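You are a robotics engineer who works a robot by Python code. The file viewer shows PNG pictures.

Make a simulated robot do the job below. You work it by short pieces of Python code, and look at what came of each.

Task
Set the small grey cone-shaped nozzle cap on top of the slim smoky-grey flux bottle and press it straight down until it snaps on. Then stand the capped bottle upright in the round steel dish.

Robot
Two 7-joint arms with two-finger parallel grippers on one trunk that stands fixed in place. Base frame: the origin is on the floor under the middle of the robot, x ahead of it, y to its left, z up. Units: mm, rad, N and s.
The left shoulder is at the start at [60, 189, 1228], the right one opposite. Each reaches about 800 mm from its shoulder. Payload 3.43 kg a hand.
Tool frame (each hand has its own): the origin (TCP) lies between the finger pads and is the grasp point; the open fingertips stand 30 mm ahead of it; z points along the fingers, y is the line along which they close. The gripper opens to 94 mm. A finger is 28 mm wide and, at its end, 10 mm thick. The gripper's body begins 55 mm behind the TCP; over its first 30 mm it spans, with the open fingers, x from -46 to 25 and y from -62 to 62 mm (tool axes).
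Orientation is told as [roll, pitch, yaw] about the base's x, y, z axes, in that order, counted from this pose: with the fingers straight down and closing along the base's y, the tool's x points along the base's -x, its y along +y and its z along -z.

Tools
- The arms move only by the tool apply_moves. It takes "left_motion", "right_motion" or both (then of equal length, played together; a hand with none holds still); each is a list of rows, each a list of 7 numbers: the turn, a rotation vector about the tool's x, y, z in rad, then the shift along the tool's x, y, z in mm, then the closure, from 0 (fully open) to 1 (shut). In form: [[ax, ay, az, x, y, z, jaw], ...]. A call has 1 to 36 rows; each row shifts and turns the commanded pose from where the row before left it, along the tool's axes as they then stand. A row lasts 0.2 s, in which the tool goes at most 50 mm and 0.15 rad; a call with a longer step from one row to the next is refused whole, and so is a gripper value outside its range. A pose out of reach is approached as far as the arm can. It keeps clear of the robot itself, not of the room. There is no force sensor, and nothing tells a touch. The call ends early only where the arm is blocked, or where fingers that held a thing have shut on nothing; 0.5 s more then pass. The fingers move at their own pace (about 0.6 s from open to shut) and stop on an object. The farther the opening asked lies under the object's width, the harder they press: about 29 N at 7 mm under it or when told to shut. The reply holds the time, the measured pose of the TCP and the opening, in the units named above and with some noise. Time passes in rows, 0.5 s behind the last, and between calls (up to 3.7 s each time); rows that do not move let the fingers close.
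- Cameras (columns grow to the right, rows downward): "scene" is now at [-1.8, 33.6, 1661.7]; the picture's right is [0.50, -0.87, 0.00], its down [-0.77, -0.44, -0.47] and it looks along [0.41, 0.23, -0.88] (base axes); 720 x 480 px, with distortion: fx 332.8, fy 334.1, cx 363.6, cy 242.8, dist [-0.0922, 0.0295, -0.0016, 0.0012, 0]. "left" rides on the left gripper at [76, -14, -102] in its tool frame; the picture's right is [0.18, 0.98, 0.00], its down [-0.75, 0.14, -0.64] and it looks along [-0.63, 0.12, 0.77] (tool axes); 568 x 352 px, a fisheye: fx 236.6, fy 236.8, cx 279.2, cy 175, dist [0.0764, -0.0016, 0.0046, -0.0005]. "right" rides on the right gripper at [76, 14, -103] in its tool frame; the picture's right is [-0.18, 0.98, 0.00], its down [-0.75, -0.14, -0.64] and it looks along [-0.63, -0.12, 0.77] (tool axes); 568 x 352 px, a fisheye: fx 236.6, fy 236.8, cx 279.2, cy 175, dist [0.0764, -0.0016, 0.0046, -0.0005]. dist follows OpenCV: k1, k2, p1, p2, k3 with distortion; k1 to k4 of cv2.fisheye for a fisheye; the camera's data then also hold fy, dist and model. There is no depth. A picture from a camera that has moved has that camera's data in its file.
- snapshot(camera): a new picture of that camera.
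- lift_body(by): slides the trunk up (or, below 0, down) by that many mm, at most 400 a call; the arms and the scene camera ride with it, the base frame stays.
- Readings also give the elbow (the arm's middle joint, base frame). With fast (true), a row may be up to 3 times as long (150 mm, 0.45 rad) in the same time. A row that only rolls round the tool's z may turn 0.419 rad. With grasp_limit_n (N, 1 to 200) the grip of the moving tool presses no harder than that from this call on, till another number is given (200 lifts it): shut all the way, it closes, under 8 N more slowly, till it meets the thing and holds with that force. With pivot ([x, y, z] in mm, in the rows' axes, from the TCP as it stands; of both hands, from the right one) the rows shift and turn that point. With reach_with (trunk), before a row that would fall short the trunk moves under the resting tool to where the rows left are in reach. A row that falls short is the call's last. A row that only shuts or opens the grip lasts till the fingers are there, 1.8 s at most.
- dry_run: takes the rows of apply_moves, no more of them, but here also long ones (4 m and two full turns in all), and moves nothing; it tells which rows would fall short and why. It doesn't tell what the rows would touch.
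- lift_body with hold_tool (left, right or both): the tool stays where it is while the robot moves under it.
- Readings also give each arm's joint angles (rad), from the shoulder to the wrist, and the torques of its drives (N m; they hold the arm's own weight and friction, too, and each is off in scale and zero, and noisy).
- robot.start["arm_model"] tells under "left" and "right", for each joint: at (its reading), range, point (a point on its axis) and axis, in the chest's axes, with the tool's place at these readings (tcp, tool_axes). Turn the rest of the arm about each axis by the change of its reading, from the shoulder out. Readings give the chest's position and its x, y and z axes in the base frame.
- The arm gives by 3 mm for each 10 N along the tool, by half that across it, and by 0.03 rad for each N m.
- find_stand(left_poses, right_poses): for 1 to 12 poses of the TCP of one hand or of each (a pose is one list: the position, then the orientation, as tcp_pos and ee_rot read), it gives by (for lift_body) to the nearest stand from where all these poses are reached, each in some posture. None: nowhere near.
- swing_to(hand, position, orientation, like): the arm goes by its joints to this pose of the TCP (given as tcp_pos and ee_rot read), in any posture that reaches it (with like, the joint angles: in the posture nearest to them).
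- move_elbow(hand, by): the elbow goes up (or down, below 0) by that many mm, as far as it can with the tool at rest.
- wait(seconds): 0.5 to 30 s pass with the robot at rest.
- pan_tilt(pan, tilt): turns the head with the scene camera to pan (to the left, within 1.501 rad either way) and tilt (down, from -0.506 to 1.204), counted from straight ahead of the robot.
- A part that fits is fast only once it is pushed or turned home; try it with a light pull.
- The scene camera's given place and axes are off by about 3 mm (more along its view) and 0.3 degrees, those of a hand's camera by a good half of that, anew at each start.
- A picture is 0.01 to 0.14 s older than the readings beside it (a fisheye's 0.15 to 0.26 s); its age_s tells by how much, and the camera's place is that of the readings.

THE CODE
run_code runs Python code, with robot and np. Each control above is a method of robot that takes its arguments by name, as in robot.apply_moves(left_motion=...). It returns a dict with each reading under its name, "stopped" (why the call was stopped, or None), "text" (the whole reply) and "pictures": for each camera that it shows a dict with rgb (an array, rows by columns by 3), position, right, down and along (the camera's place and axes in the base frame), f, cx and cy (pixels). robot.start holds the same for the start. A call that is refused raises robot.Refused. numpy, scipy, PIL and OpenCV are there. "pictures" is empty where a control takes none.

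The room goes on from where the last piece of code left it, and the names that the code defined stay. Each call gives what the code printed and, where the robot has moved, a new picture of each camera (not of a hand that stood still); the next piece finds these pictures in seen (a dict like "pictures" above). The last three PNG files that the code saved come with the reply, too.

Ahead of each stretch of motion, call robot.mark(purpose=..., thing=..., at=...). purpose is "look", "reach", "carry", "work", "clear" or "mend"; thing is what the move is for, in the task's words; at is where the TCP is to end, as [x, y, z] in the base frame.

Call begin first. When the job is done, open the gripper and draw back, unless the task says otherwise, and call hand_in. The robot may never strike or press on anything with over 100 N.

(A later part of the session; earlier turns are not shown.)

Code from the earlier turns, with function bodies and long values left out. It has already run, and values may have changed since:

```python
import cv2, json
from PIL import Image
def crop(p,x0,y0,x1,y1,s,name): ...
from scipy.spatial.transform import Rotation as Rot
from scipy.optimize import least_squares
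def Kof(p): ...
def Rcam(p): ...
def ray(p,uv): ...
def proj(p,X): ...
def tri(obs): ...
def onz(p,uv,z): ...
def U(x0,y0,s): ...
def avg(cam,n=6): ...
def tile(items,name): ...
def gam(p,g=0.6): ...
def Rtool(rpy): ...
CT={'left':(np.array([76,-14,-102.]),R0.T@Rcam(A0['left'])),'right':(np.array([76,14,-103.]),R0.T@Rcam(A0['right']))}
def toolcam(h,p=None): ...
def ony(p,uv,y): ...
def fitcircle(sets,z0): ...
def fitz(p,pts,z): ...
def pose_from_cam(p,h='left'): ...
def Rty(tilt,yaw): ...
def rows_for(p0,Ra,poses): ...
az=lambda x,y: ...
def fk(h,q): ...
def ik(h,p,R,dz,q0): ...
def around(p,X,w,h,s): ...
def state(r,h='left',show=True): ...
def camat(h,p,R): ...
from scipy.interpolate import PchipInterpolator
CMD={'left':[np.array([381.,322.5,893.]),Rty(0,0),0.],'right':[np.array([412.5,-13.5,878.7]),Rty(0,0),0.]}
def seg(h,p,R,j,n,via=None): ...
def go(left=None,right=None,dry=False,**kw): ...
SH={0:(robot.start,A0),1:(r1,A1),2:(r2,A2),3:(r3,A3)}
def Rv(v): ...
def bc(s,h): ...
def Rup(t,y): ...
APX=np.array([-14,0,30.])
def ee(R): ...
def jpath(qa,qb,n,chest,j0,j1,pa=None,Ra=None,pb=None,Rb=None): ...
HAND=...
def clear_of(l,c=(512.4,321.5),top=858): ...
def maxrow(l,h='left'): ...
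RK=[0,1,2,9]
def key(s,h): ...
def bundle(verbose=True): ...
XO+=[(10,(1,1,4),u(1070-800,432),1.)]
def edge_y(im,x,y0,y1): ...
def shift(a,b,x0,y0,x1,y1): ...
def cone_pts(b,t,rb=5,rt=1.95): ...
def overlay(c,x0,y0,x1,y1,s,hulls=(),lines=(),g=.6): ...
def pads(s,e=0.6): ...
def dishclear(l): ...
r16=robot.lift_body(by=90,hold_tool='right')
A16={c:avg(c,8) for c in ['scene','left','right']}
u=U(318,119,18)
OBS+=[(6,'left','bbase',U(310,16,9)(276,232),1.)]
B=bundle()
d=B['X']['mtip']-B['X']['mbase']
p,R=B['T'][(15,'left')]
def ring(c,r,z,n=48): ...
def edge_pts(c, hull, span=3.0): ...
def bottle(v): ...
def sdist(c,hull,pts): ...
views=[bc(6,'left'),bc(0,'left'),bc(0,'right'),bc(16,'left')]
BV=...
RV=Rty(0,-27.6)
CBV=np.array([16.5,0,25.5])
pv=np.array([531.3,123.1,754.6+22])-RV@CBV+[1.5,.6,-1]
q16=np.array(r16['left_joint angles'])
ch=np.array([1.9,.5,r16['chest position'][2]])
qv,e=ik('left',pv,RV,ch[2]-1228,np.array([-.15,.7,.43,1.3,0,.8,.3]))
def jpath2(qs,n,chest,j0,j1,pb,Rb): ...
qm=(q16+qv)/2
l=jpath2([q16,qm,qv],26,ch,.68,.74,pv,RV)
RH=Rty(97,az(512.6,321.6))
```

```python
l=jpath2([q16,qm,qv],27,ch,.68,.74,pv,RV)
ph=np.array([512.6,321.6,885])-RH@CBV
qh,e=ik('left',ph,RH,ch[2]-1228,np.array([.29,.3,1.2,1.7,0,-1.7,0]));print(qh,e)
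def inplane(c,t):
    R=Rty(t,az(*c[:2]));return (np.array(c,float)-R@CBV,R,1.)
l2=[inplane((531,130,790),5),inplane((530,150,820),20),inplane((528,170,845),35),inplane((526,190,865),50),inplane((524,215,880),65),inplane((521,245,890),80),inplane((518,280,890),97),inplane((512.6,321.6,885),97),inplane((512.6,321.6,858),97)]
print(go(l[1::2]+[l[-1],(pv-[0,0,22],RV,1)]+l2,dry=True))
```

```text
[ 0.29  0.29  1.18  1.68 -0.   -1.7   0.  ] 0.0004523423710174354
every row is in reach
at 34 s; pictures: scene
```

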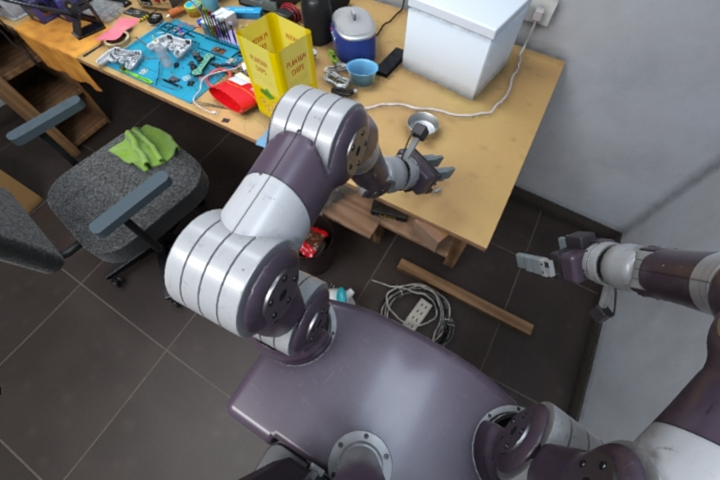

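```python
print(maxrow(l))
robot.mark(purpose="mend",thing="nozzle cap",at=pv.tolist())
r17=go(l)
A17={c:avg(c,8) for c in ['left','right']};SH[17]=(r17,A17)
tile([around(gam(A17['left']),[543,117,758],70,70,12),around(gam(A17['right']),[544,116,770],50,60,13)],'a.png')
```

```text
(np.float64(0.14572102308706603), np.float64(7.310166773564593))
cmd [547.42 116.06 801.1 ]
left fk [545.44 117.12 801.92] [  0.16   0.04 -27.52] read [545.6, 116.9, 800.5] [  0.06   0.06 -27.5 ] w 23.7 
  q [-0.147, 0.677, 0.552, 1.038, -0.002, 0.874, -0.332] tq [-0.8, -14.09, -10.32, -5.21, 0.03, 0.0, 0.08] chest [1.9, 0.6, 1009.1]
stopped: None clock 40.1
crop 243 87 12
crop 314 117 13
at 40 s; pictures: scene, left, a.png
```

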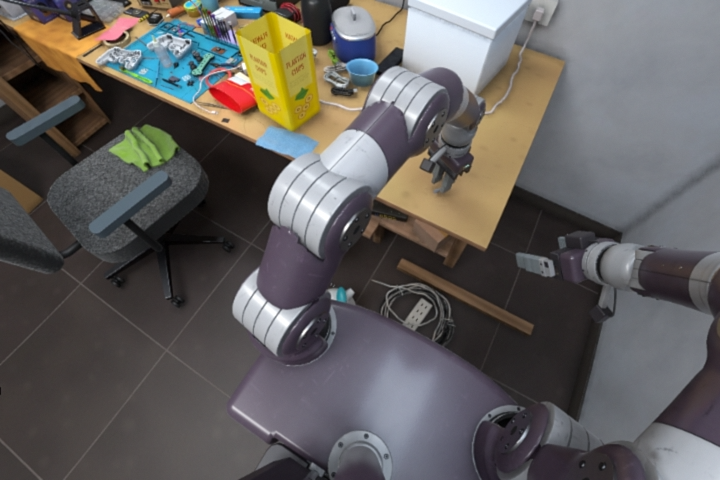

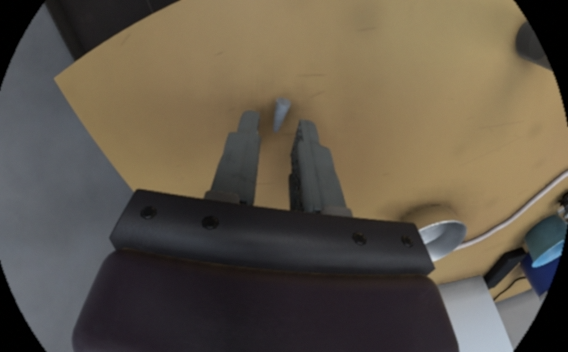

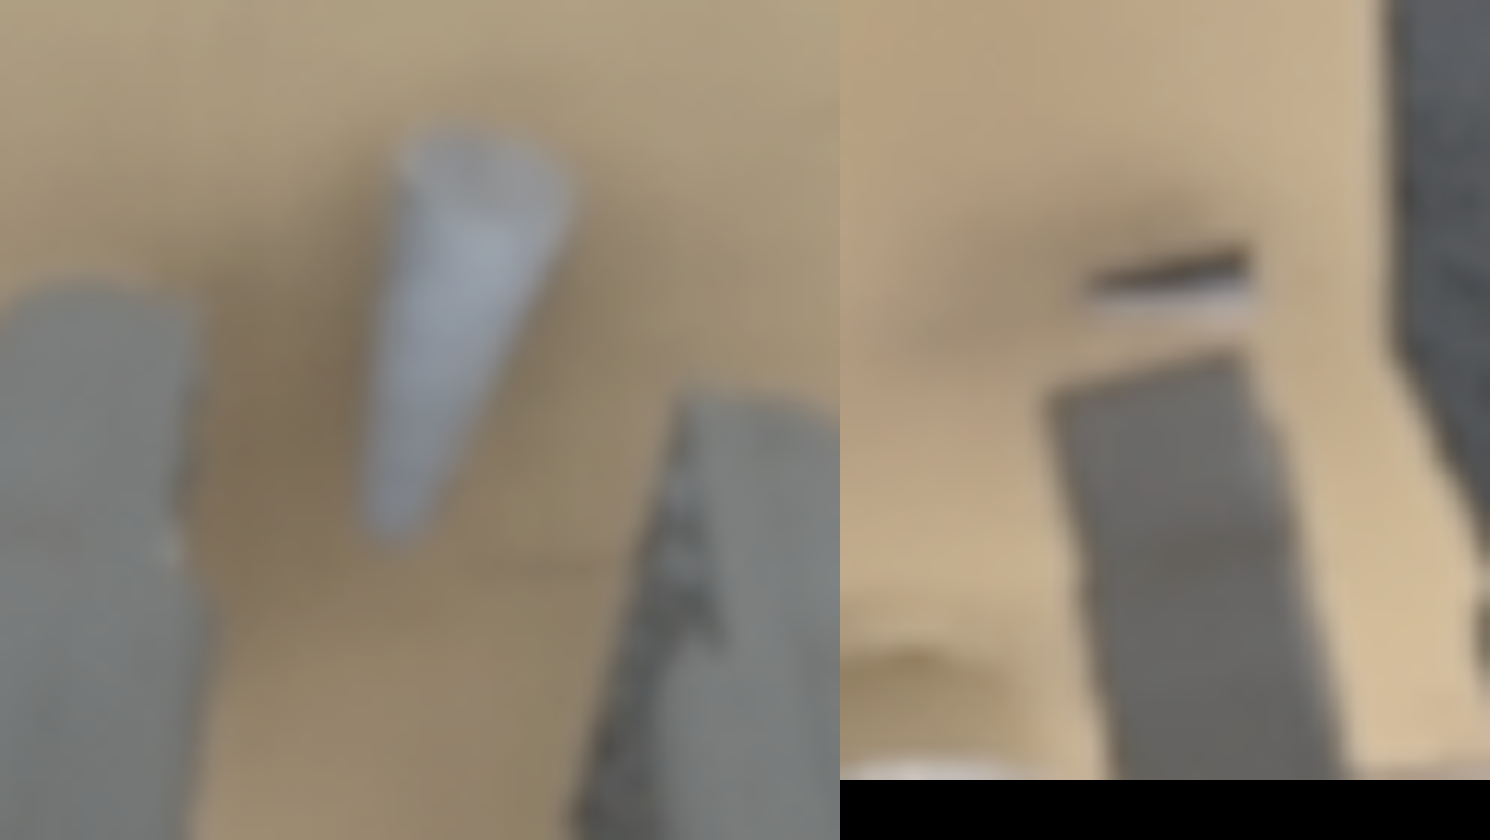

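```python
u=U(243,87,12);ob=[(17,'left','mtip',u(393,530),.5),(17,'left','mbase',u(486,178),.4)]
u=U(314,117,13);ob+=[(17,'right','mtip',u(1083-840,298),.5),(17,'right','mbase',u(1258-840,282),.5)]
OBS+=ob
XO+=[(17,(1,-1,6),u(1243-840,347),.5),(17,(-1,-1,6),u(1040-840,393),.5)]
B=bundle()
p,R=B['T'][(17,'left')];print(p,'base in tool',R.T@(B['X']['mbase']-p),R.T@(B['X']['mtip']-p))
cR=bc(17,'right');w=23.7
sh=np.mean([np.array(x[2])-proj(cR,p+R@np.array([x[1][0]*13.7,-(w/2+6.7),30]))[0] for x in XO[-2:]],0);print(sh)
for i in (0,1):
    X,e=tri([(bc(17,'left'),ob[i][3]),(cR,np.array(ob[i+2][3])-sh)]);print(X,e,R.T@(X-p))
```

```text
cost 43.2971194912858 125 mount {'left': array([-0.11,  2.12, -0.29, -1.94,  0.6 , -0.45]), 'right': array([-0.81, -0.96,  3.27, -1.02, -0.25, -2.14])} off [ 0.94  1.06  0.77 -0.21 -0.75  0.04] fg [-0.36  0.67]
{'bbase': array([513.21, 321.69, 755.98]), 'cbase': array([548.97,  68.72, 749.69]), 'ctip': array([549.18,  68.8 , 775.06]), 'lbase': array([825.41, 132.78, 755.85]), 'ltip': array([843.51, 116.62, 754.27]), 'mbase': array([531.5 , 124.35, 756.87]), 'mtip': array([553.81, 112.2 , 753.77])}
max res 3.220378696557145 263
[545.6  115.19 802.71] base in tool [16.73  1.53 45.84] [-8.67  1.04 48.94]
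[-0.12  0.34]
[553.1  112.52 753.21] [0.4, 0.4] [-7.89  1.   49.5 ]
[531.72 124.65 756.1 ] [0.3, 0.3] [16.67  1.89 46.62]
at 40 s; pictures: none, as the robot has not moved
```

```python
RV2=Rty(0,-28.8)
tgt=CMD['left'][0]+RV@np.array([0.4,1.5,20.4])
robot.mark(purpose="mend",thing="nozzle cap",at=tgt.tolist())
r18=go(seg('left',tgt,RV2,0.82,4))
A18={c:avg(c,8) for c in ['left','right']};SH[18]=(r18,A18)
r19=go([(tgt,RV2,1.0)],grasp_limit_n=3)
A19={c:avg(c,8) for c in ['left','right']};SH[19]=(r19,A19)
items=[(gam(A18['left']),255,100,303,165,10),(gam(A19['left']),255,100,303,165,10)];it2=[(gam(A18['right']),320,120,358,160,12),(gam(A19['right']),320,120,358,160,12)]
if r19['left_grip_width']>6.5:
    r20=go(seg('left',tgt+[0,0,4],RV2,1.0,3))
    A20={c:avg(c,8) for c in ['left','right']};SH[20]=(r20,A20)
    items.append((gam(A20['left']),255,100,303,165,10));it2.append((gam(A20['right']),320,120,358,160,12))
tile(items,'a.png');tile(it2,'b.png')
```

```text
cmd [547.76 117.57 780.7 ]
left fk [544.7  119.11 780.9 ] [ -0.19   0.09 -28.8 ] read [547.1, 118.2, 780.2] [ -0.17  -0.06 -28.76] w 18.2 
  q [-0.141, 0.716, 0.564, 1.026, 0.005, 0.838, -0.365] tq [-0.61, -14.46, -9.93, -4.95, 0.16, -0.09, -0.01] chest [1.8, 0.6, 1009.1]
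stopped: None clock 41.3
cmd [547.76 117.57 780.7 ]
left fk [546.08 119.01 781.88] [  0.21  -0.13 -28.78] read [547.3, 118.3, 780.4] [  0.06   0.06 -28.65] w 8.3 
  q [-0.143, 0.714, 0.564, 1.026, -0.002, 0.834, -0.358] tq [-1.03, -15.08, -9.87, -4.69, 0.12, -0.09, 0.09] chest [1.9, 0.6, 1009.1]
stopped: None clock 42.6
cmd [547.76 117.57 784.7 ]
left fk [545.54 118.06 786.  ] [  0.17  -0.03 -28.78] read [546.0, 117.5, 785.1] [  0.     0.11 -28.65] w 9.3 
  q [-0.145, 0.707, 0.56, 1.03, -0.002, 0.843, -0.356] tq [-0.59, -14.5, -10.3, -5.35, 0.01, -0.03, 0.1] chest [1.8, 0.6, 1009.1]
stopped: None clock 43.4
at 43 s; pictures: scene, left, a.png, b.png
```

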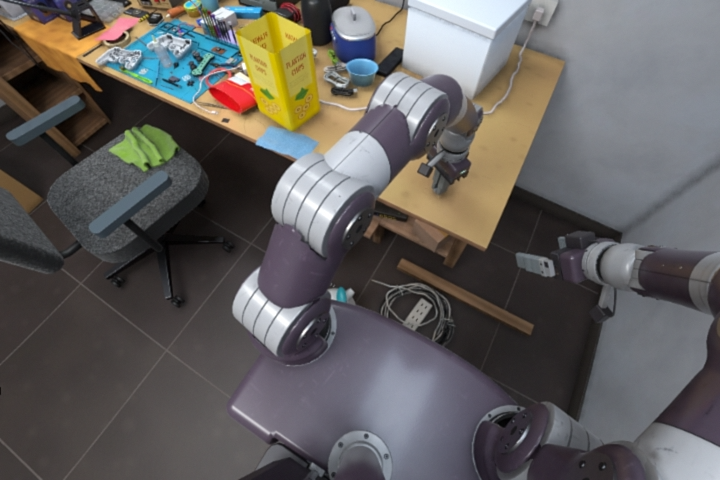

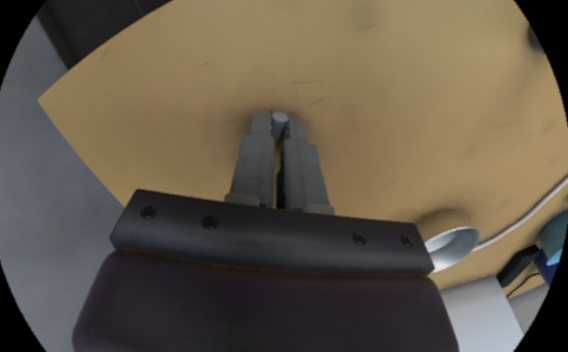

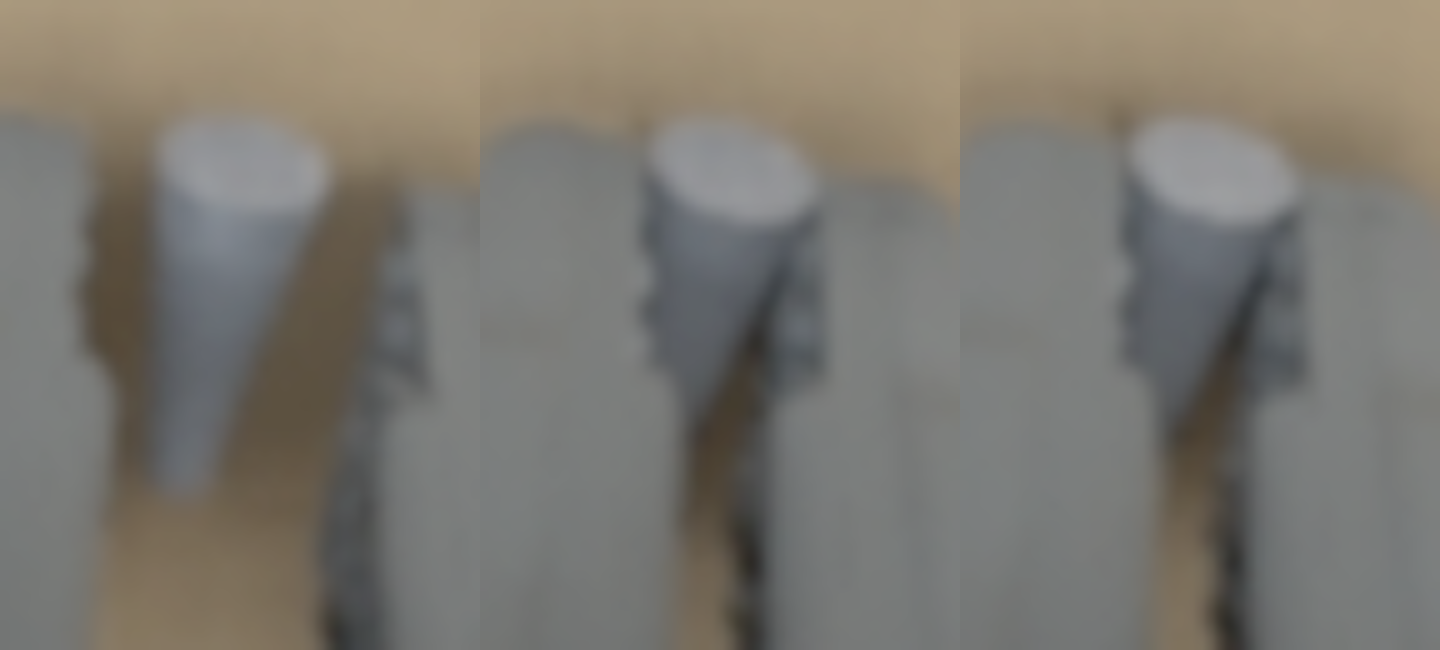

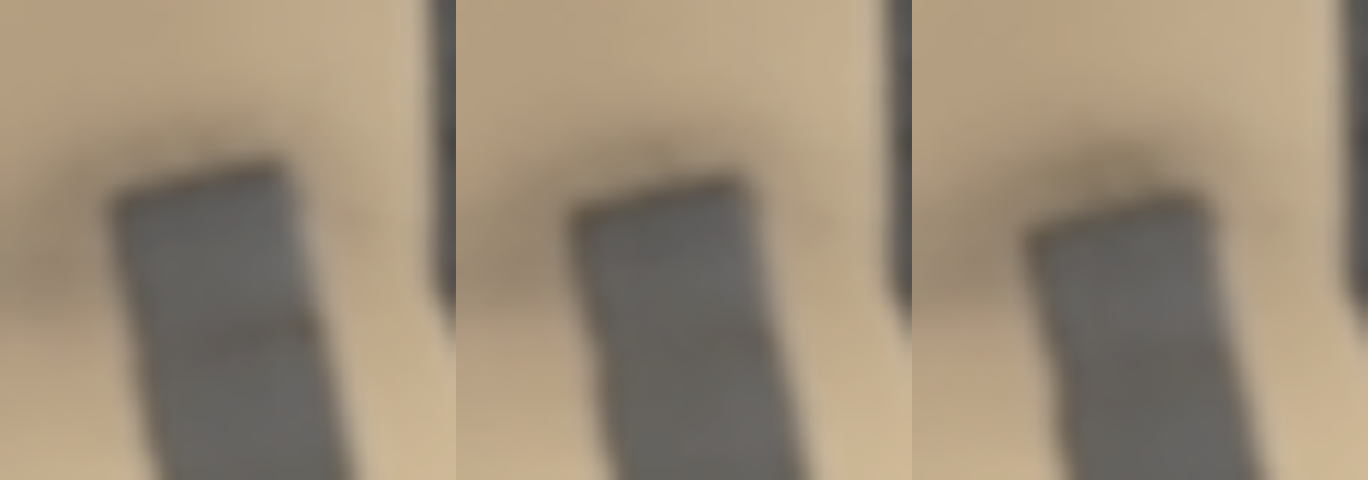

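```python
print('creep',shift(A19['left'],A20['left'],272,114,288,140))
def tcam(A):
    q=B['cam']('left',np.zeros(3),np.eye(3));q['rgb']=A['left']['rgb'];q['f32']=A['left']['f32'];return q
u=U(255,100,10)
b18=onz(tcam(A18),u(243,165),25.9);t18=onz(tcam(A18),u(180,484),28.9);print(b18,t18,np.linalg.norm(t18-b18))
CB=onz(tcam(A20),u(253,171),25.9);print(CB)
ims=[]
for ang in (5,7,9):
    ax=np.array([-1,-np.tan(np.radians(ang)),np.tan(np.radians(7))]);ax/=np.linalg.norm(ax)
    K=cone_pts(CB,CB+25.3*ax);ims.append(overlay(tcam(A20),262,105,297,155,14,[K],[np.vstack([K[:24],K[:1]])]))
Image.fromarray(np.hstack(ims)).save('a.png')
AX=np.array([-1,-np.tan(np.radians(7)),np.tan(np.radians(7))]);AX/=np.linalg.norm(AX)
def upright(ax,azim):
    # tool turn that stands the cap's axis upright with the fingers heading along azim
    f=np.array([0,0,1.]);f=f-ax*(f@ax);f/=np.linalg.norm(f);a=np.radians(azim);F=np.array([np.cos(a),np.sin(a),0]);Z=np.array([0,0,1.])
    return np.stack([F,np.cross(Z,F),Z],1)@np.stack([f,np.cross(ax,f),ax],1).T
c1=np.array([522,272,886.]);R1=upright(AX,az(*c1[:2]));p1=c1-R1@CB
ch=np.array([1.9,.5,r20['chest position'][2]]);q20=np.array(r20['left_joint angles'])
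q1,e=ik('left',p1,R1,ch[2]-1228,np.array([.2,.3,1.2,1.7,0,-1.7,0]));print(q1,e)
n=22;l=[];c0=CMD['left'][0]+CMD['left'][1]@CB
ip=PchipInterpolator([0,.2,.55,1],np.array([c0,c0+[0,6,28],[528,170,850],c1]))
roll1=Rot.from_matrix(Rty(97,az(*p1[:2])).T@R1).as_rotvec();print(roll1)
roll0=Rot.from_matrix(Rty(0,az(*c0[:2])).T@CMD['left'][1]).as_rotvec()
for i in range(1,n+1):
    t=i/n;s=0.35*t+0.65*(3*t*t-2*t**3);c=ip(s)
    R=Rty(97*s,az(*c[:2]))@Rv((1-s)*roll0+s*roll1);l.append((c-R@CB,R,1.))
CAMB=np.array([[103,-14,-109],[90,-14,-94],[85,-14,-125]],float)
print(np.array([[(p+CAMB@R.T)[:,0].max(),(p+CAMB@R.T)[:,2].min()] for p,R,j in l])[::2].T,clear_of(l),maxrow(l))
print(go(l,dry=True));print('desk edge',[onz(bc(2,'left'),uv,750) for uv in [(200,30),(300,52),(400,84)]])
```

```text
creep (array([-0.,  0.]), 0.997)
[14.94 -0.62 25.9 ] [-10.14  -0.19  28.9 ] 25.256965901084378
[14.66  0.04 25.9 ]
[ 0.19  0.29  1.18  1.68 -0.01 -1.7   0.12] 0.0024867538628823337
[ 0.    0.   -0.12]
[[461.35 445.99 430.45 414.51 399.3  388.46 384.89 387.78 395.49 405.36
  414.31]
 [878.61 877.83 875.71 873.   871.33 865.57 847.9  829.38 812.45 798.21
  787.77]] [129. 126. 123. 120. 116. 112. 108. 104. 101.  98.  95.  92.  89.  85.
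  81.  70.  59.  50.  42.  35.  31.  29.] (np.float64(0.11068090387998673), np.float64(14.527055879104383))
every row is in reach
desk edge [array([449.64, 139.39, 750.  ]), array([450.48, 227.43, 750.  ]), array([449.16, 331.33, 750.  ])]
at 43 s; pictures: scene, a.png
```

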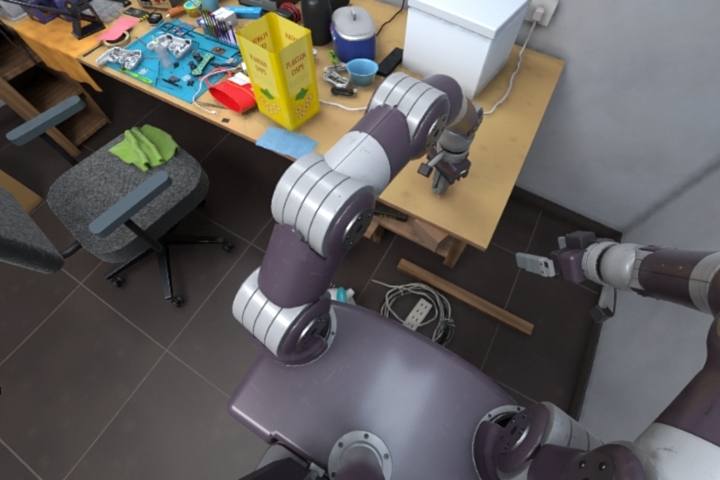

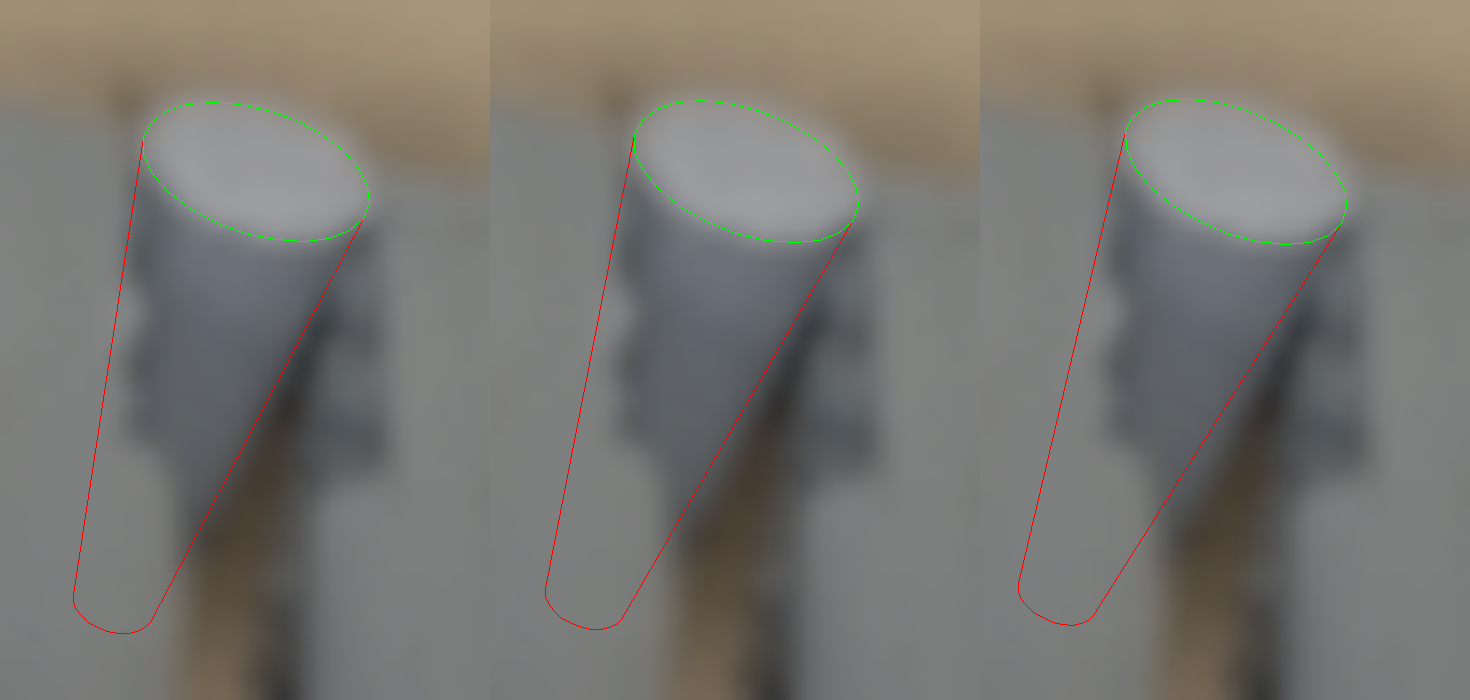

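```python
from scipy.ndimage import map_coordinates
def disc_edges(c,cen,ax,r=5):
    K=cone_pts(cen,cen+25*ax,r)[:24];Q=proj(c,K);q0=proj(c,cen)[0];g=c['f32'][...,2];out=[]
    for i,q in enumerate(Q):
        tg=Q[(i+1)%24]-Q[i-1];n=np.array([tg[1],-tg[0]]);n/=np.linalg.norm(n)
        if n@(q-q0)<0:n=-n
        ts=np.arange(-2,2.01,.05);v=map_coordinates(g,[q[1]+n[1]*ts,q[0]+n[0]*ts],order=3);k=np.argmin(np.gradient(v))
        if 2<k<len(ts)-3: out.append(q+n*ts[k])
    return np.array(out)
def axof(a,b):
    v=np.array([-1,-np.tan(np.radians(a)),np.tan(np.radians(b))]);return v/np.linalg.norm(v)
def circ(cen,ax,r,n=96):
    e=np.cross(ax,[.3,.1,1.]) if abs(ax[2])<.8 else np.cross(ax,[1.,0,0]);e/=np.linalg.norm(e);f=np.cross(ax,e);an=np.linspace(0,2*np.pi,n,endpoint=False);return cen+r*(np.outer(np.cos(an),e)+np.outer(np.sin(an),f))
def fitdisc(A,cen,a):
    c=tcam(A);E=disc_edges(c,cen,axof(a,7))
    s=least_squares(lambda v:sdist(c,circ(np.array([v[0],v[1],25.9]),axof(v[2],v[3]),v[4]),E)/.3,[cen[0],cen[1],a,7,5],loss='soft_l1');return s.x,len(E),np.std(s.fun)*.3
print(fitdisc(A18,b18,0));print(fitdisc(A19,CB,7));print(fitdisc(A20,CB,7))
```

```text
(array([15.01, -0.63, -0.78,  6.61,  5.12]), 24, np.float64(0.1720573893401359))
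(array([14.8 ,  0.02,  4.01,  9.35,  4.99]), 24, np.float64(0.12381714479796849))
(array([14.82,  0.03,  3.45,  9.02,  5.01]), 24, np.float64(0.10463529693420719))
at 43 s; pictures: none, as the robot has not moved
```

```python
AX=axof(5.8,7.8);CB=np.array([14.8,0.03,25.9])
R1=upright(AX,az(*c1[:2]))
roll1=Rot.from_matrix(Rty(97.8,az(*c1[:2])).T@R1).as_rotvec();l=[]
for i in range(1,n+1):
    t=i/n;s=0.35*t+0.65*(3*t*t-2*t**3);c=ip(s)
    R=Rty(97.8*s,az(*c[:2]))@Rv((1-s)*roll0+s*roll1);l.append((c-R@CB,R,1.))
t=go(l,dry=True);print(t)
if 'every row' in t:
    robot.mark(purpose="carry",thing="nozzle cap",at=l[-1][0].tolist())
    r21=go(l)
    A21={c:avg(c,8) for c in ['scene','left','right']};SH[21]=(r21,A21)
    tile([(gam(A20['left']),255,100,303,165,10),(gam(A21['left']),240,0,440,170,5)],'a.png')
```

```text
every row is in reach
cmd [494.53 268.52 897.1 ]
left fk [493.   268.79 899.76] [-143.58  -80.41  153.62] read [493.9, 269.1, 897.1] [-142.67  -80.44  152.64] w 9.3 
  q [0.185, 0.14, 1.407, 1.515, -0.003, -1.625, 0.101] tq [-0.79, -8.52, -8.18, -2.91, 0.15, -1.22, 0.01] chest [1.2, 0.4, 1012.2]
stopped: None clock 48.2
at 48 s; pictures: scene, left, a.png
```

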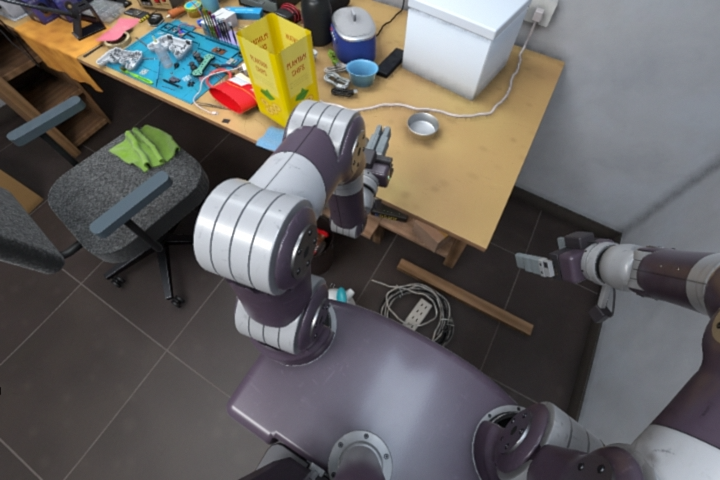

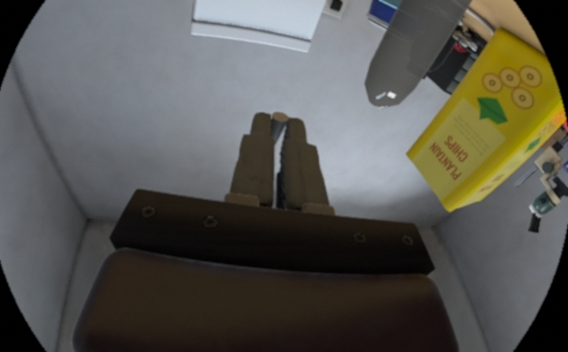

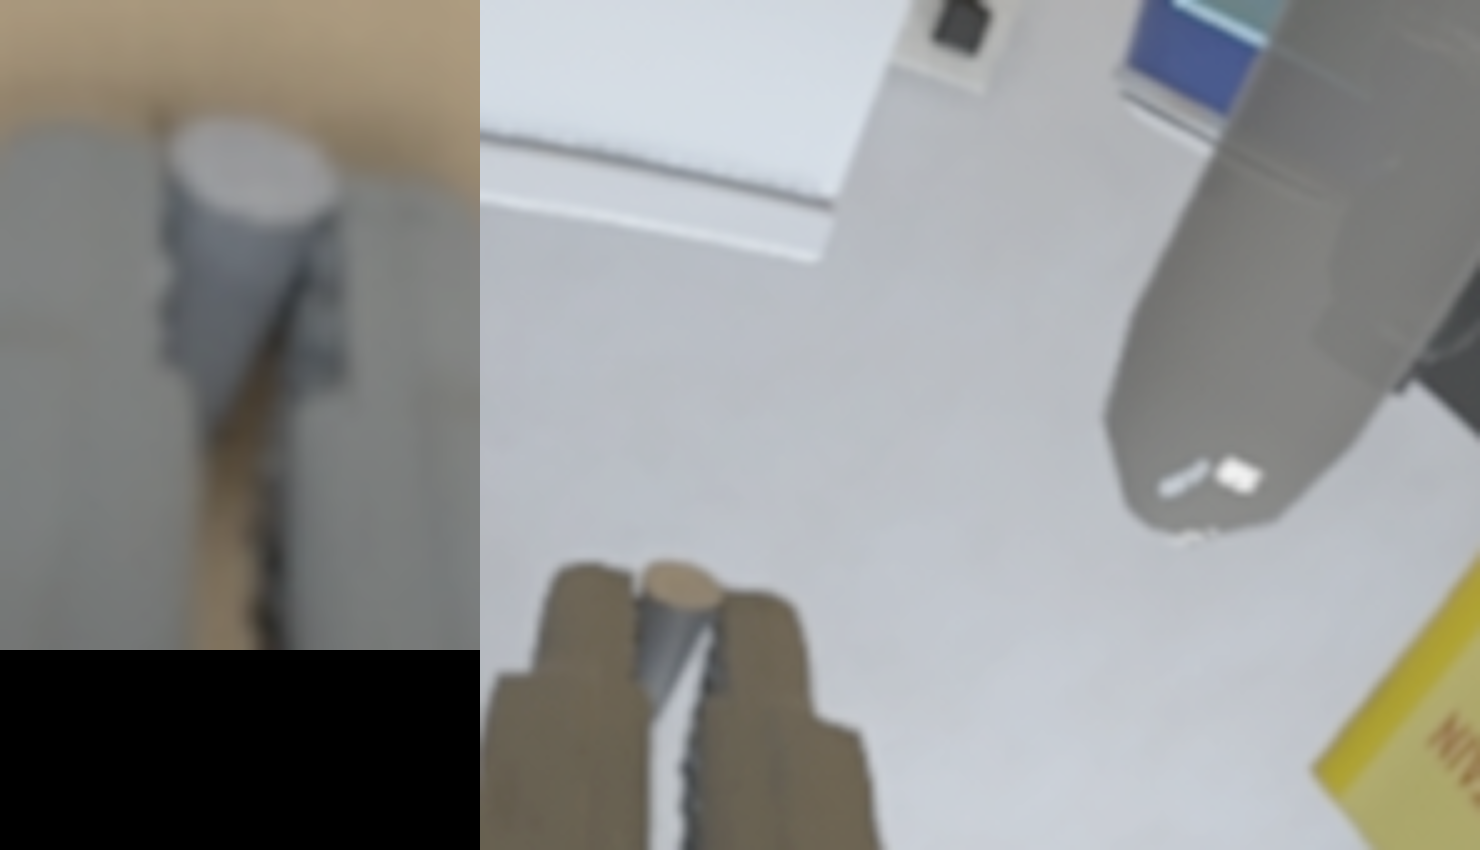

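```python
c2=np.array([513.0,321.5,871.]);RH=upright(AX,az(*c2[:2]));p2=c2-RH@CB+[1.3,0,-1.5]
RR=Rty(64,62);pr=np.array([550,108,861.])-RR@CT['right'][0];print(pr,proj(B['cam']('right',pr,RR),[[513,321.5,861],[513,321.5,750]]))
n=12
l=seg('left',p2,RH,1.,8,via=[p2+[3,-14,8]]);l+=[l[-1]]*(n-8)
rr=seg('right',pr,RR,0.,n,via=[[545,20,885]])
HR=np.array([[x,y,z] for x in (-46,25) for y in (-75,0,75) for z in (-55,-100)]+[[x,y,z] for x in (-14,14) for y in (-70,70) for z in (30,0)]+[[102,14,-109]],float)
print([round(np.linalg.norm((a[0]+HAND@a[1].T)[:,None]-(b[0]+HR@b[1].T)[None],axis=2).min()) for a,b in zip(l,rr)],[round((b[0]+HR@b[1].T)[:,2].min()) for b in rr],maxrow(rr,'right'))
t=go(l,rr,dry=True);print(t)
if 'every row' in t and maxrow(rr,'right')[1]<50:
    robot.mark(purpose="carry",thing="nozzle cap",at=p2.tolist())
    r22=go(l,rr)
    A22={c:avg(c,8) for c in ['scene','left','right']};SH[22]=(r22,A22);RK.append(22)
    tile([(A22['left'],240,60,325,160,9),around(A22['right'],[513,321.5,855],70,90,10)],'a.png')
```

```text
[621.46 212.58 884.16] [[468.37  97.71]
 [443.19 -38.88]]
[263, 248, 229, 207, 184, 157, 132, 115, 100, 75, 61, 57] [846, 847, 849, 851, 853, 854, 855, 856, 854, 848, 843, 840] (np.float64(0.06219165413437876), np.float64(46.731981281464506))
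every row is in reach
cmd [487.36 315.12 880.6 ]
left fk [484.79 315.59 881.54] [-144.84  -80.35  160.73] read [486.5, 315.5, 881.2] [-144.5   -80.33  160.26] w 9.3 
  q [0.291, 0.227, 1.44, 1.417, -0.007, -1.651, 0.098] tq [-0.52, -9.29, -7.83, -3.22, 0.1, -1.3, 0.07] chest [1.2, 1.9, 1016.4]
cmd [621.46 212.58 884.16]
right fk [619.81 212.11 884.67] [  0.2  -64.1   61.83] read [622.6, 213.0, 882.9] [  0.46 -64.    61.76] w 93.9 
  q [-0.464, 0.887, 0.63, 0.623, 1.623, 0.55, -1.932] tq [-0.59, -16.67, -10.94, -7.03, 0.37, 0.52, 0.0] chest [1.2, 1.9, 1016.4]
stopped: None clock 51.8
crop 429 44 10
at 52 s; pictures: scene, right, left, a.png
```

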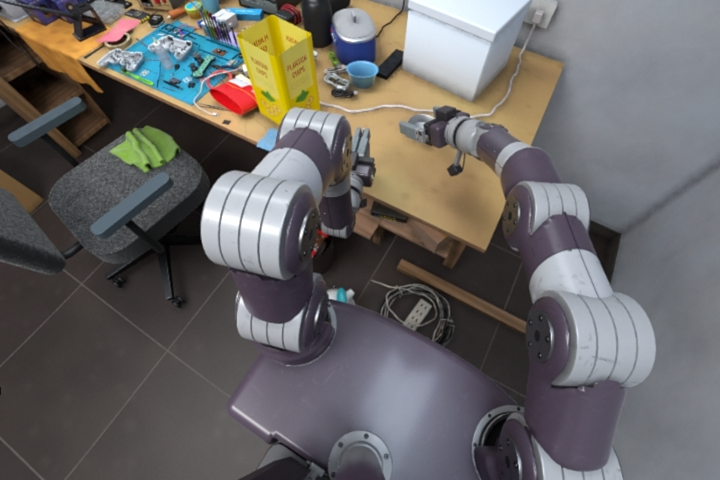

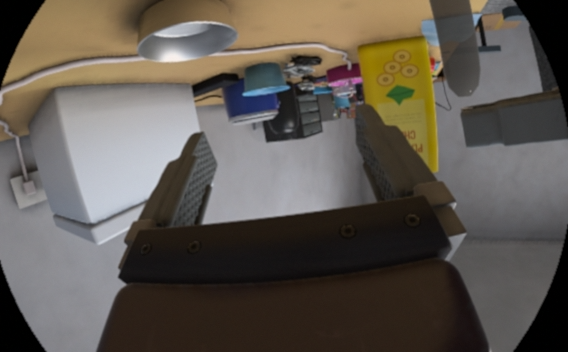

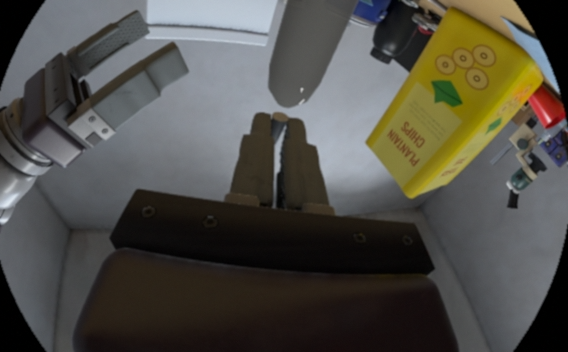

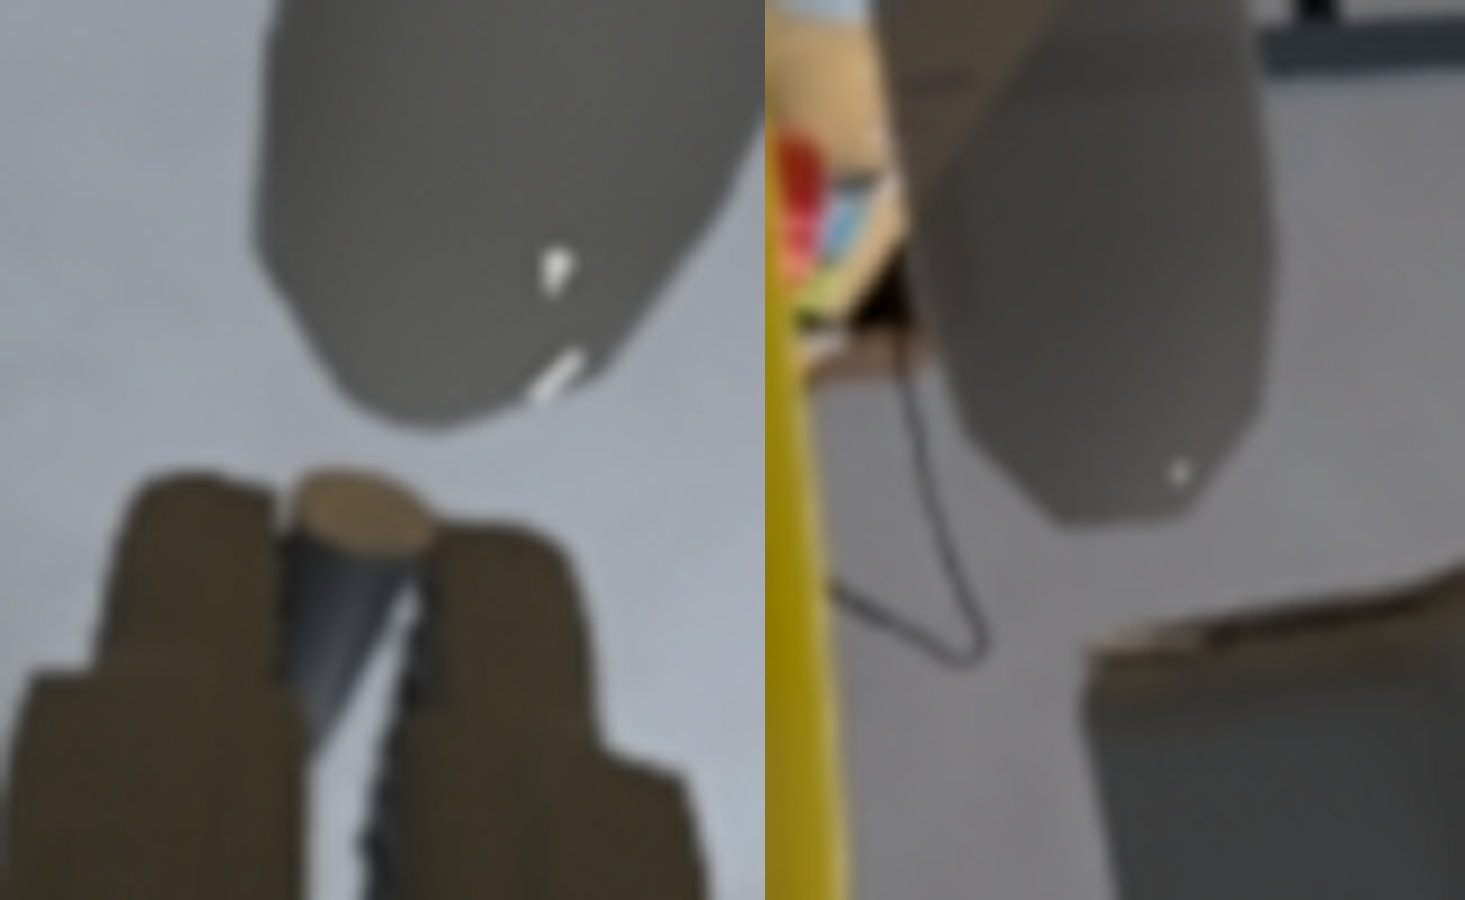

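```python
def edge_dark(c,hull,ok,span=3.0,mind=15):
    g=c['f32'].mean(2)
    H=cv2.convexHull(proj(c,hull).astype(np.float32))[:,0].astype(float);H=np.vstack([H,H[:1]]);cen=H.mean(0)
    s=np.r_[0,np.cumsum(np.linalg.norm(np.diff(H,axis=0),axis=1))];out=[]
    at=lambda t:np.array([np.interp(t%s[-1],s,H[:,0]),np.interp(t%s[-1],s,H[:,1])])
    for t in np.arange(0,s[-1],1.):
        q=at(t)
        if not ok(q): continue
        tg=at(t+1)-at(t-1);n=np.array([tg[1],-tg[0]]);n/=np.linalg.norm(n)
        if n@(q-cen)<0:n=-n
        ts=np.arange(-span-1,span+1.01,.05);v=map_coordinates(g,[q[1]+n[1]*ts,q[0]+n[0]*ts],order=1,mode='nearest');from scipy.ndimage import gaussian_filter1d
        dv=gaussian_filter1d(np.gradient(v),12);i=np.argmax(dv[20:-20])+20
        if v[-1]-v[0]>mind and 20<i<len(ts)-21: out.append(q+n*ts[i])
    return np.array(out)
# top centre (3), r1, d1, r2, d2, r3
def bot2(v): return np.vstack([ring(v[:2],v[3],v[2]-60),ring(v[:2],v[3],v[2]-v[4]),ring(v[:2],v[5],v[2]-v[6]),ring(v[:2],v[7],v[2])])
okL=lambda q:q[1]>48
okR=lambda q:(q[0]>465 and q[1]>54) or q[1]>83
V=np.array([513,321.5,861,14,21,11.3,7.5,5.1]);cl,cr=None,None
def local(s):
    r,A=SH[s];out=[]
    for h in ['left','right']:
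        p,R=state(SH[key(s,h)[0]][0],h,False);q=B['cam'](h,p+(np.array([1,1,.8]) if h=='right' else 0),R);q['rgb']=A[h]['rgb'];q['f32']=A[h]['f32'];out.append(q)
    return out
cl,cr=local(22)
for it in range(3):
    EL=edge_dark(cl,bot2(V),okL,4);ER=edge_dark(cr,bot2(V),okR,4)
    s=least_squares(lambda v:np.r_[sdist(cl,bot2(v[:8]),EL)/.3,sdist(cr,bot2(v[:8]),ER+v[8:])/.3,v[8:]/1.],np.r_[V,0,0],loss='soft_l1');V=s.x[:8];print(s.x,np.std(s.fun),len(EL),len(ER))
p,R=state(r22,show=False);cb=p+R@CB;print('cap base',cb,'axis',R@AX)
w=9.0
fing=[p+np.array([[13.7,y,0],[13.7,y,30],[-13.7,y,30],[-13.7,y,0]])@R.T for y in (w/2+.6,-w/2-.6)]
rings=[ring(V[:2],V[3],V[2]-V[4]),ring(V[:2],V[5],V[2]-V[6]),ring(V[:2],V[7],V[2])]
Image.fromarray(np.hstack([overlay(cl,255,70,325,140,11,[cone_pts(cb,cb+25.3*R@AX)],rings,g=.8),overlay(cr,435,78,500,148,11,[cone_pts(cb,cb+25.3*R@AX),bot2(V)],fing,g=.6)])).save('a.png')
tile([(gam(A22['right'],.55),448,88,488,118,24)],'b.png')
```

```text
[511.72 321.68 860.55  14.28  20.58  11.71   7.99   4.83   4.94  -1.01] 1.691731677344271 148 74
[515.06 323.22 862.54  14.73  21.23  12.12   8.28   5.04   0.79   1.84] 1.9131574550048065 150 25
[511.78 321.71 860.59  14.29  20.67  11.73   8.03   4.84   4.87  -0.92] 1.7558306668213577 150 78
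cap base [511.75 321.99 870.5 ] axis [-0. -0.  1.]
at 52 s; pictures: a.png, b.png
```

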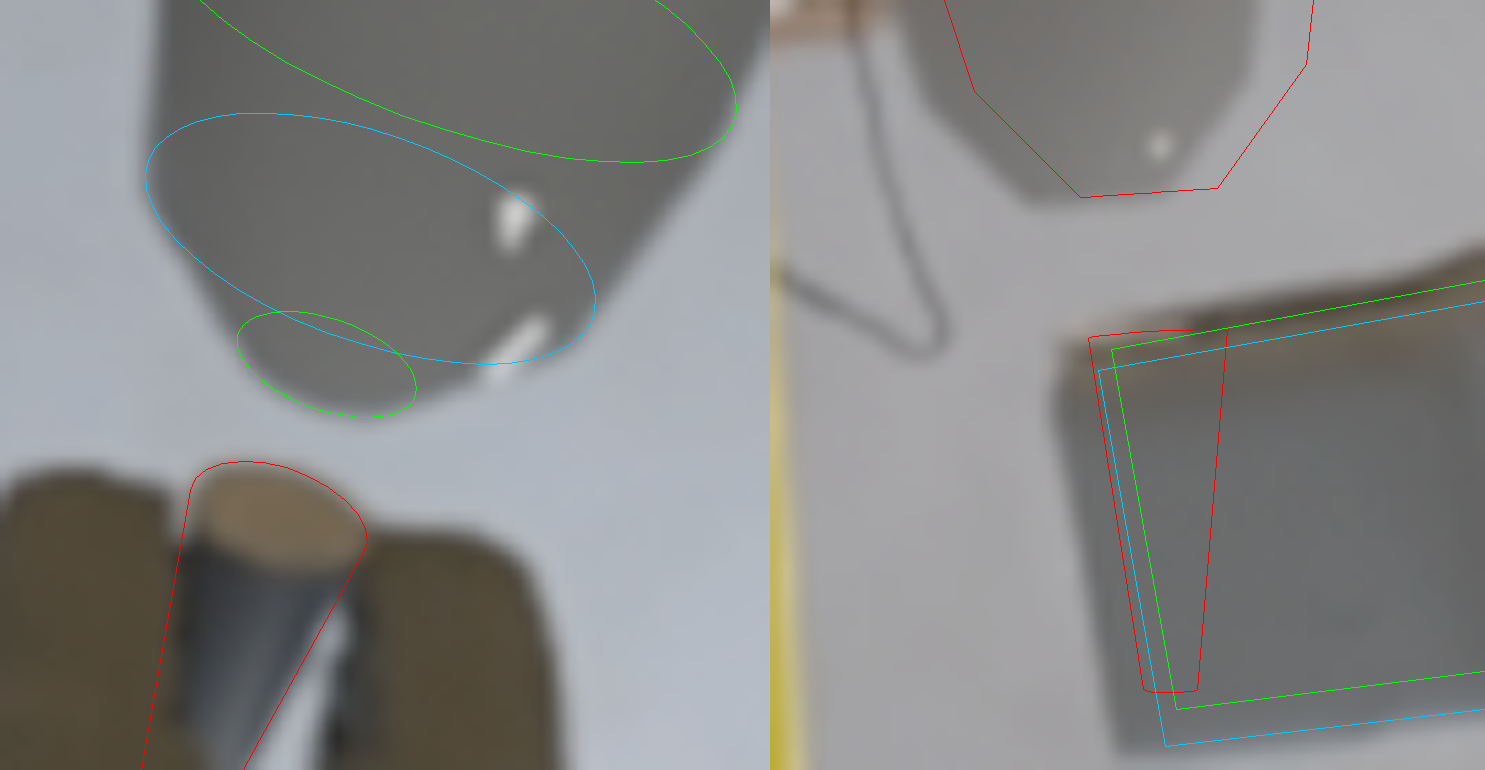

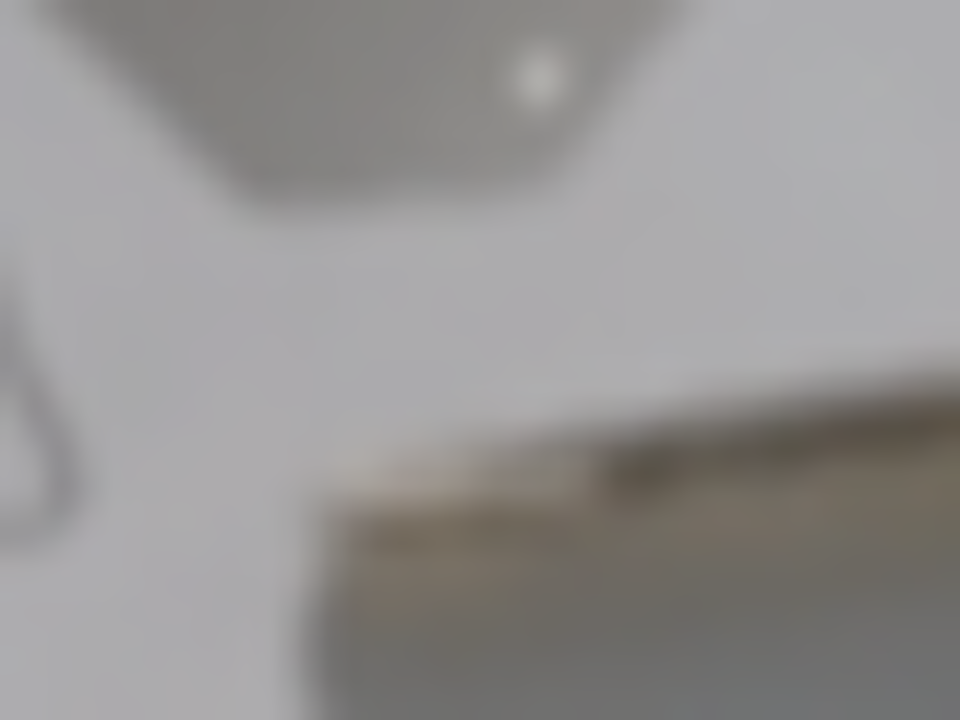

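```python
OFFR=proj(cr,cb)[0]-np.array(U(448,88,24)(455,478));print(OFFR)
CR=dict(cr);CR['cx']-=OFFR[0];CR['cy']-=OFFR[1]
def fit_bottle(cl,cr,V,free=8,okL=okL,okR=okR):
    for it in range(3):
        EL=edge_dark(cl,bot2(V),okL,3);ER=edge_dark(cr,bot2(V),okR,3)
        full=lambda v:np.r_[v,V[free:]]
        s=least_squares(lambda v:np.r_[sdist(cl,bot2(full(v)),EL)/.3,sdist(cr,bot2(full(v)),ER)/.3],V[:free],loss='soft_l1');V=full(s.x)
    print('bottle',V,np.std(s.fun)*.3,len(EL),len(ER));return V
V=fit_bottle(cl,CR,np.array([513,322,861.5,14.3,20.7,11.7,8,5]))
print('to go',V[:3]-cb)
print('in left view: cap axis vs bottle axis',proj(cl,[V[:3],[cb[0],cb[1],V[2]]]))
```

```text
[3.29 0.43]
bottle [513.06 322.32 861.54  14.45  20.93  11.79   8.01   4.7 ] 0.30407291016982324 148 75
to go [ 1.31  0.33 -8.96]
in left view: cap axis vs bottle axis [[284.21 102.77]
 [284.25 103.99]]
at 52 s; pictures: none, as the robot has not moved
```

```python
V22=V.copy();cb22=cb.copy();R22=R.copy();CL22=cl
RAD=np.array([np.cos(np.radians(16.4)),np.sin(np.radians(16.4)),0]);LAT=np.array([-RAD[1],RAD[0],0])
def jac(c,X): return np.stack([(proj(c,X+e)-proj(c,X))[0] for e in (RAD,LAT,np.array([0,0,1.]))],1)
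def track(A):
    # moves since stop 22 as (forward, left, up): hand, bottle top, and cap base minus bottle top
    sf,c1_=shift(A22['right'],A['right'],455,116,505,152)
    sb,c2_=shift(A22['right'],A['right'],466,56,492,92)
    sw,c4_=shift(A22['right'],A['right'],370,40,430,100)
    sl,c3_=shift(A22['left'],A['left'],260,52,338,96)
    Jr=jac(CR,V22[:3]);Jl=jac(CL22,V22[:3]-[0,0,15])
    rel=np.linalg.lstsq(np.vstack([Jr,-Jl]),np.r_[sf-sb,sl],rcond=None)
    d0=cb22-V22[:3];d0=np.array([d0@RAD,d0@LAT,d0[2]])
    print('hand fwd,up',np.linalg.solve(Jr[:,[0,2]],sf-sw),'bottle fwd,up',np.linalg.solve(Jr[:,[0,2]],sb-sw),'| cap-bottle',d0+rel[0],'res',rel[1],(c1_,c2_,c3_,c4_),'cap in hand',shift(A22['left'],A['left'],272,120,288,142))
    return d0+rel[0]
def look(r,s,prev=None):
    A={c:avg(c,8) for c in ['left','right']};SH[s]=(r,A)
    tile([(gam(A['left'],.8),248,88,312,152,11),(gam(A['right'],.6),432,70,502,140,10)],'a.png')
    try: return A,track(A)
    except Exception as e: print(e);return A,None
tgt=CMD['left'][0]+[1.3,0.35,-7.5]
robot.mark(purpose="carry",thing="nozzle cap",at=(tgt-[0,0,1.5]).tolist())
r23=go(seg('left',tgt,RH,1.,3));A23,d=look(r23,23)
```

```text
cmd [488.66 315.47 873.1 ]
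left fk [486.79 316.16 873.98] [-145.02  -80.31  160.9 ] read [487.8, 317.0, 873.8] [-144.67  -80.21  160.66] w 9.3 
  q [0.291, 0.264, 1.442, 1.384, -0.007, -1.658, 0.098] tq [-0.75, -9.65, -8.03, -2.77, 0.08, -1.15, 0.06] chest [1.3, 1.9, 1016.4]
stopped: None clock 52.7
hand fwd,up [ 0.34 -5.85] bottle fwd,up [ 0.07 -0.16] | cap-bottle [-1.3   0.43  3.84] res [1.] (0.997, 1.0, 0.992, 0.999) cap in hand (array([-0.05,  0.07]), 0.999)
at 53 s; pictures: scene, left, a.png
```

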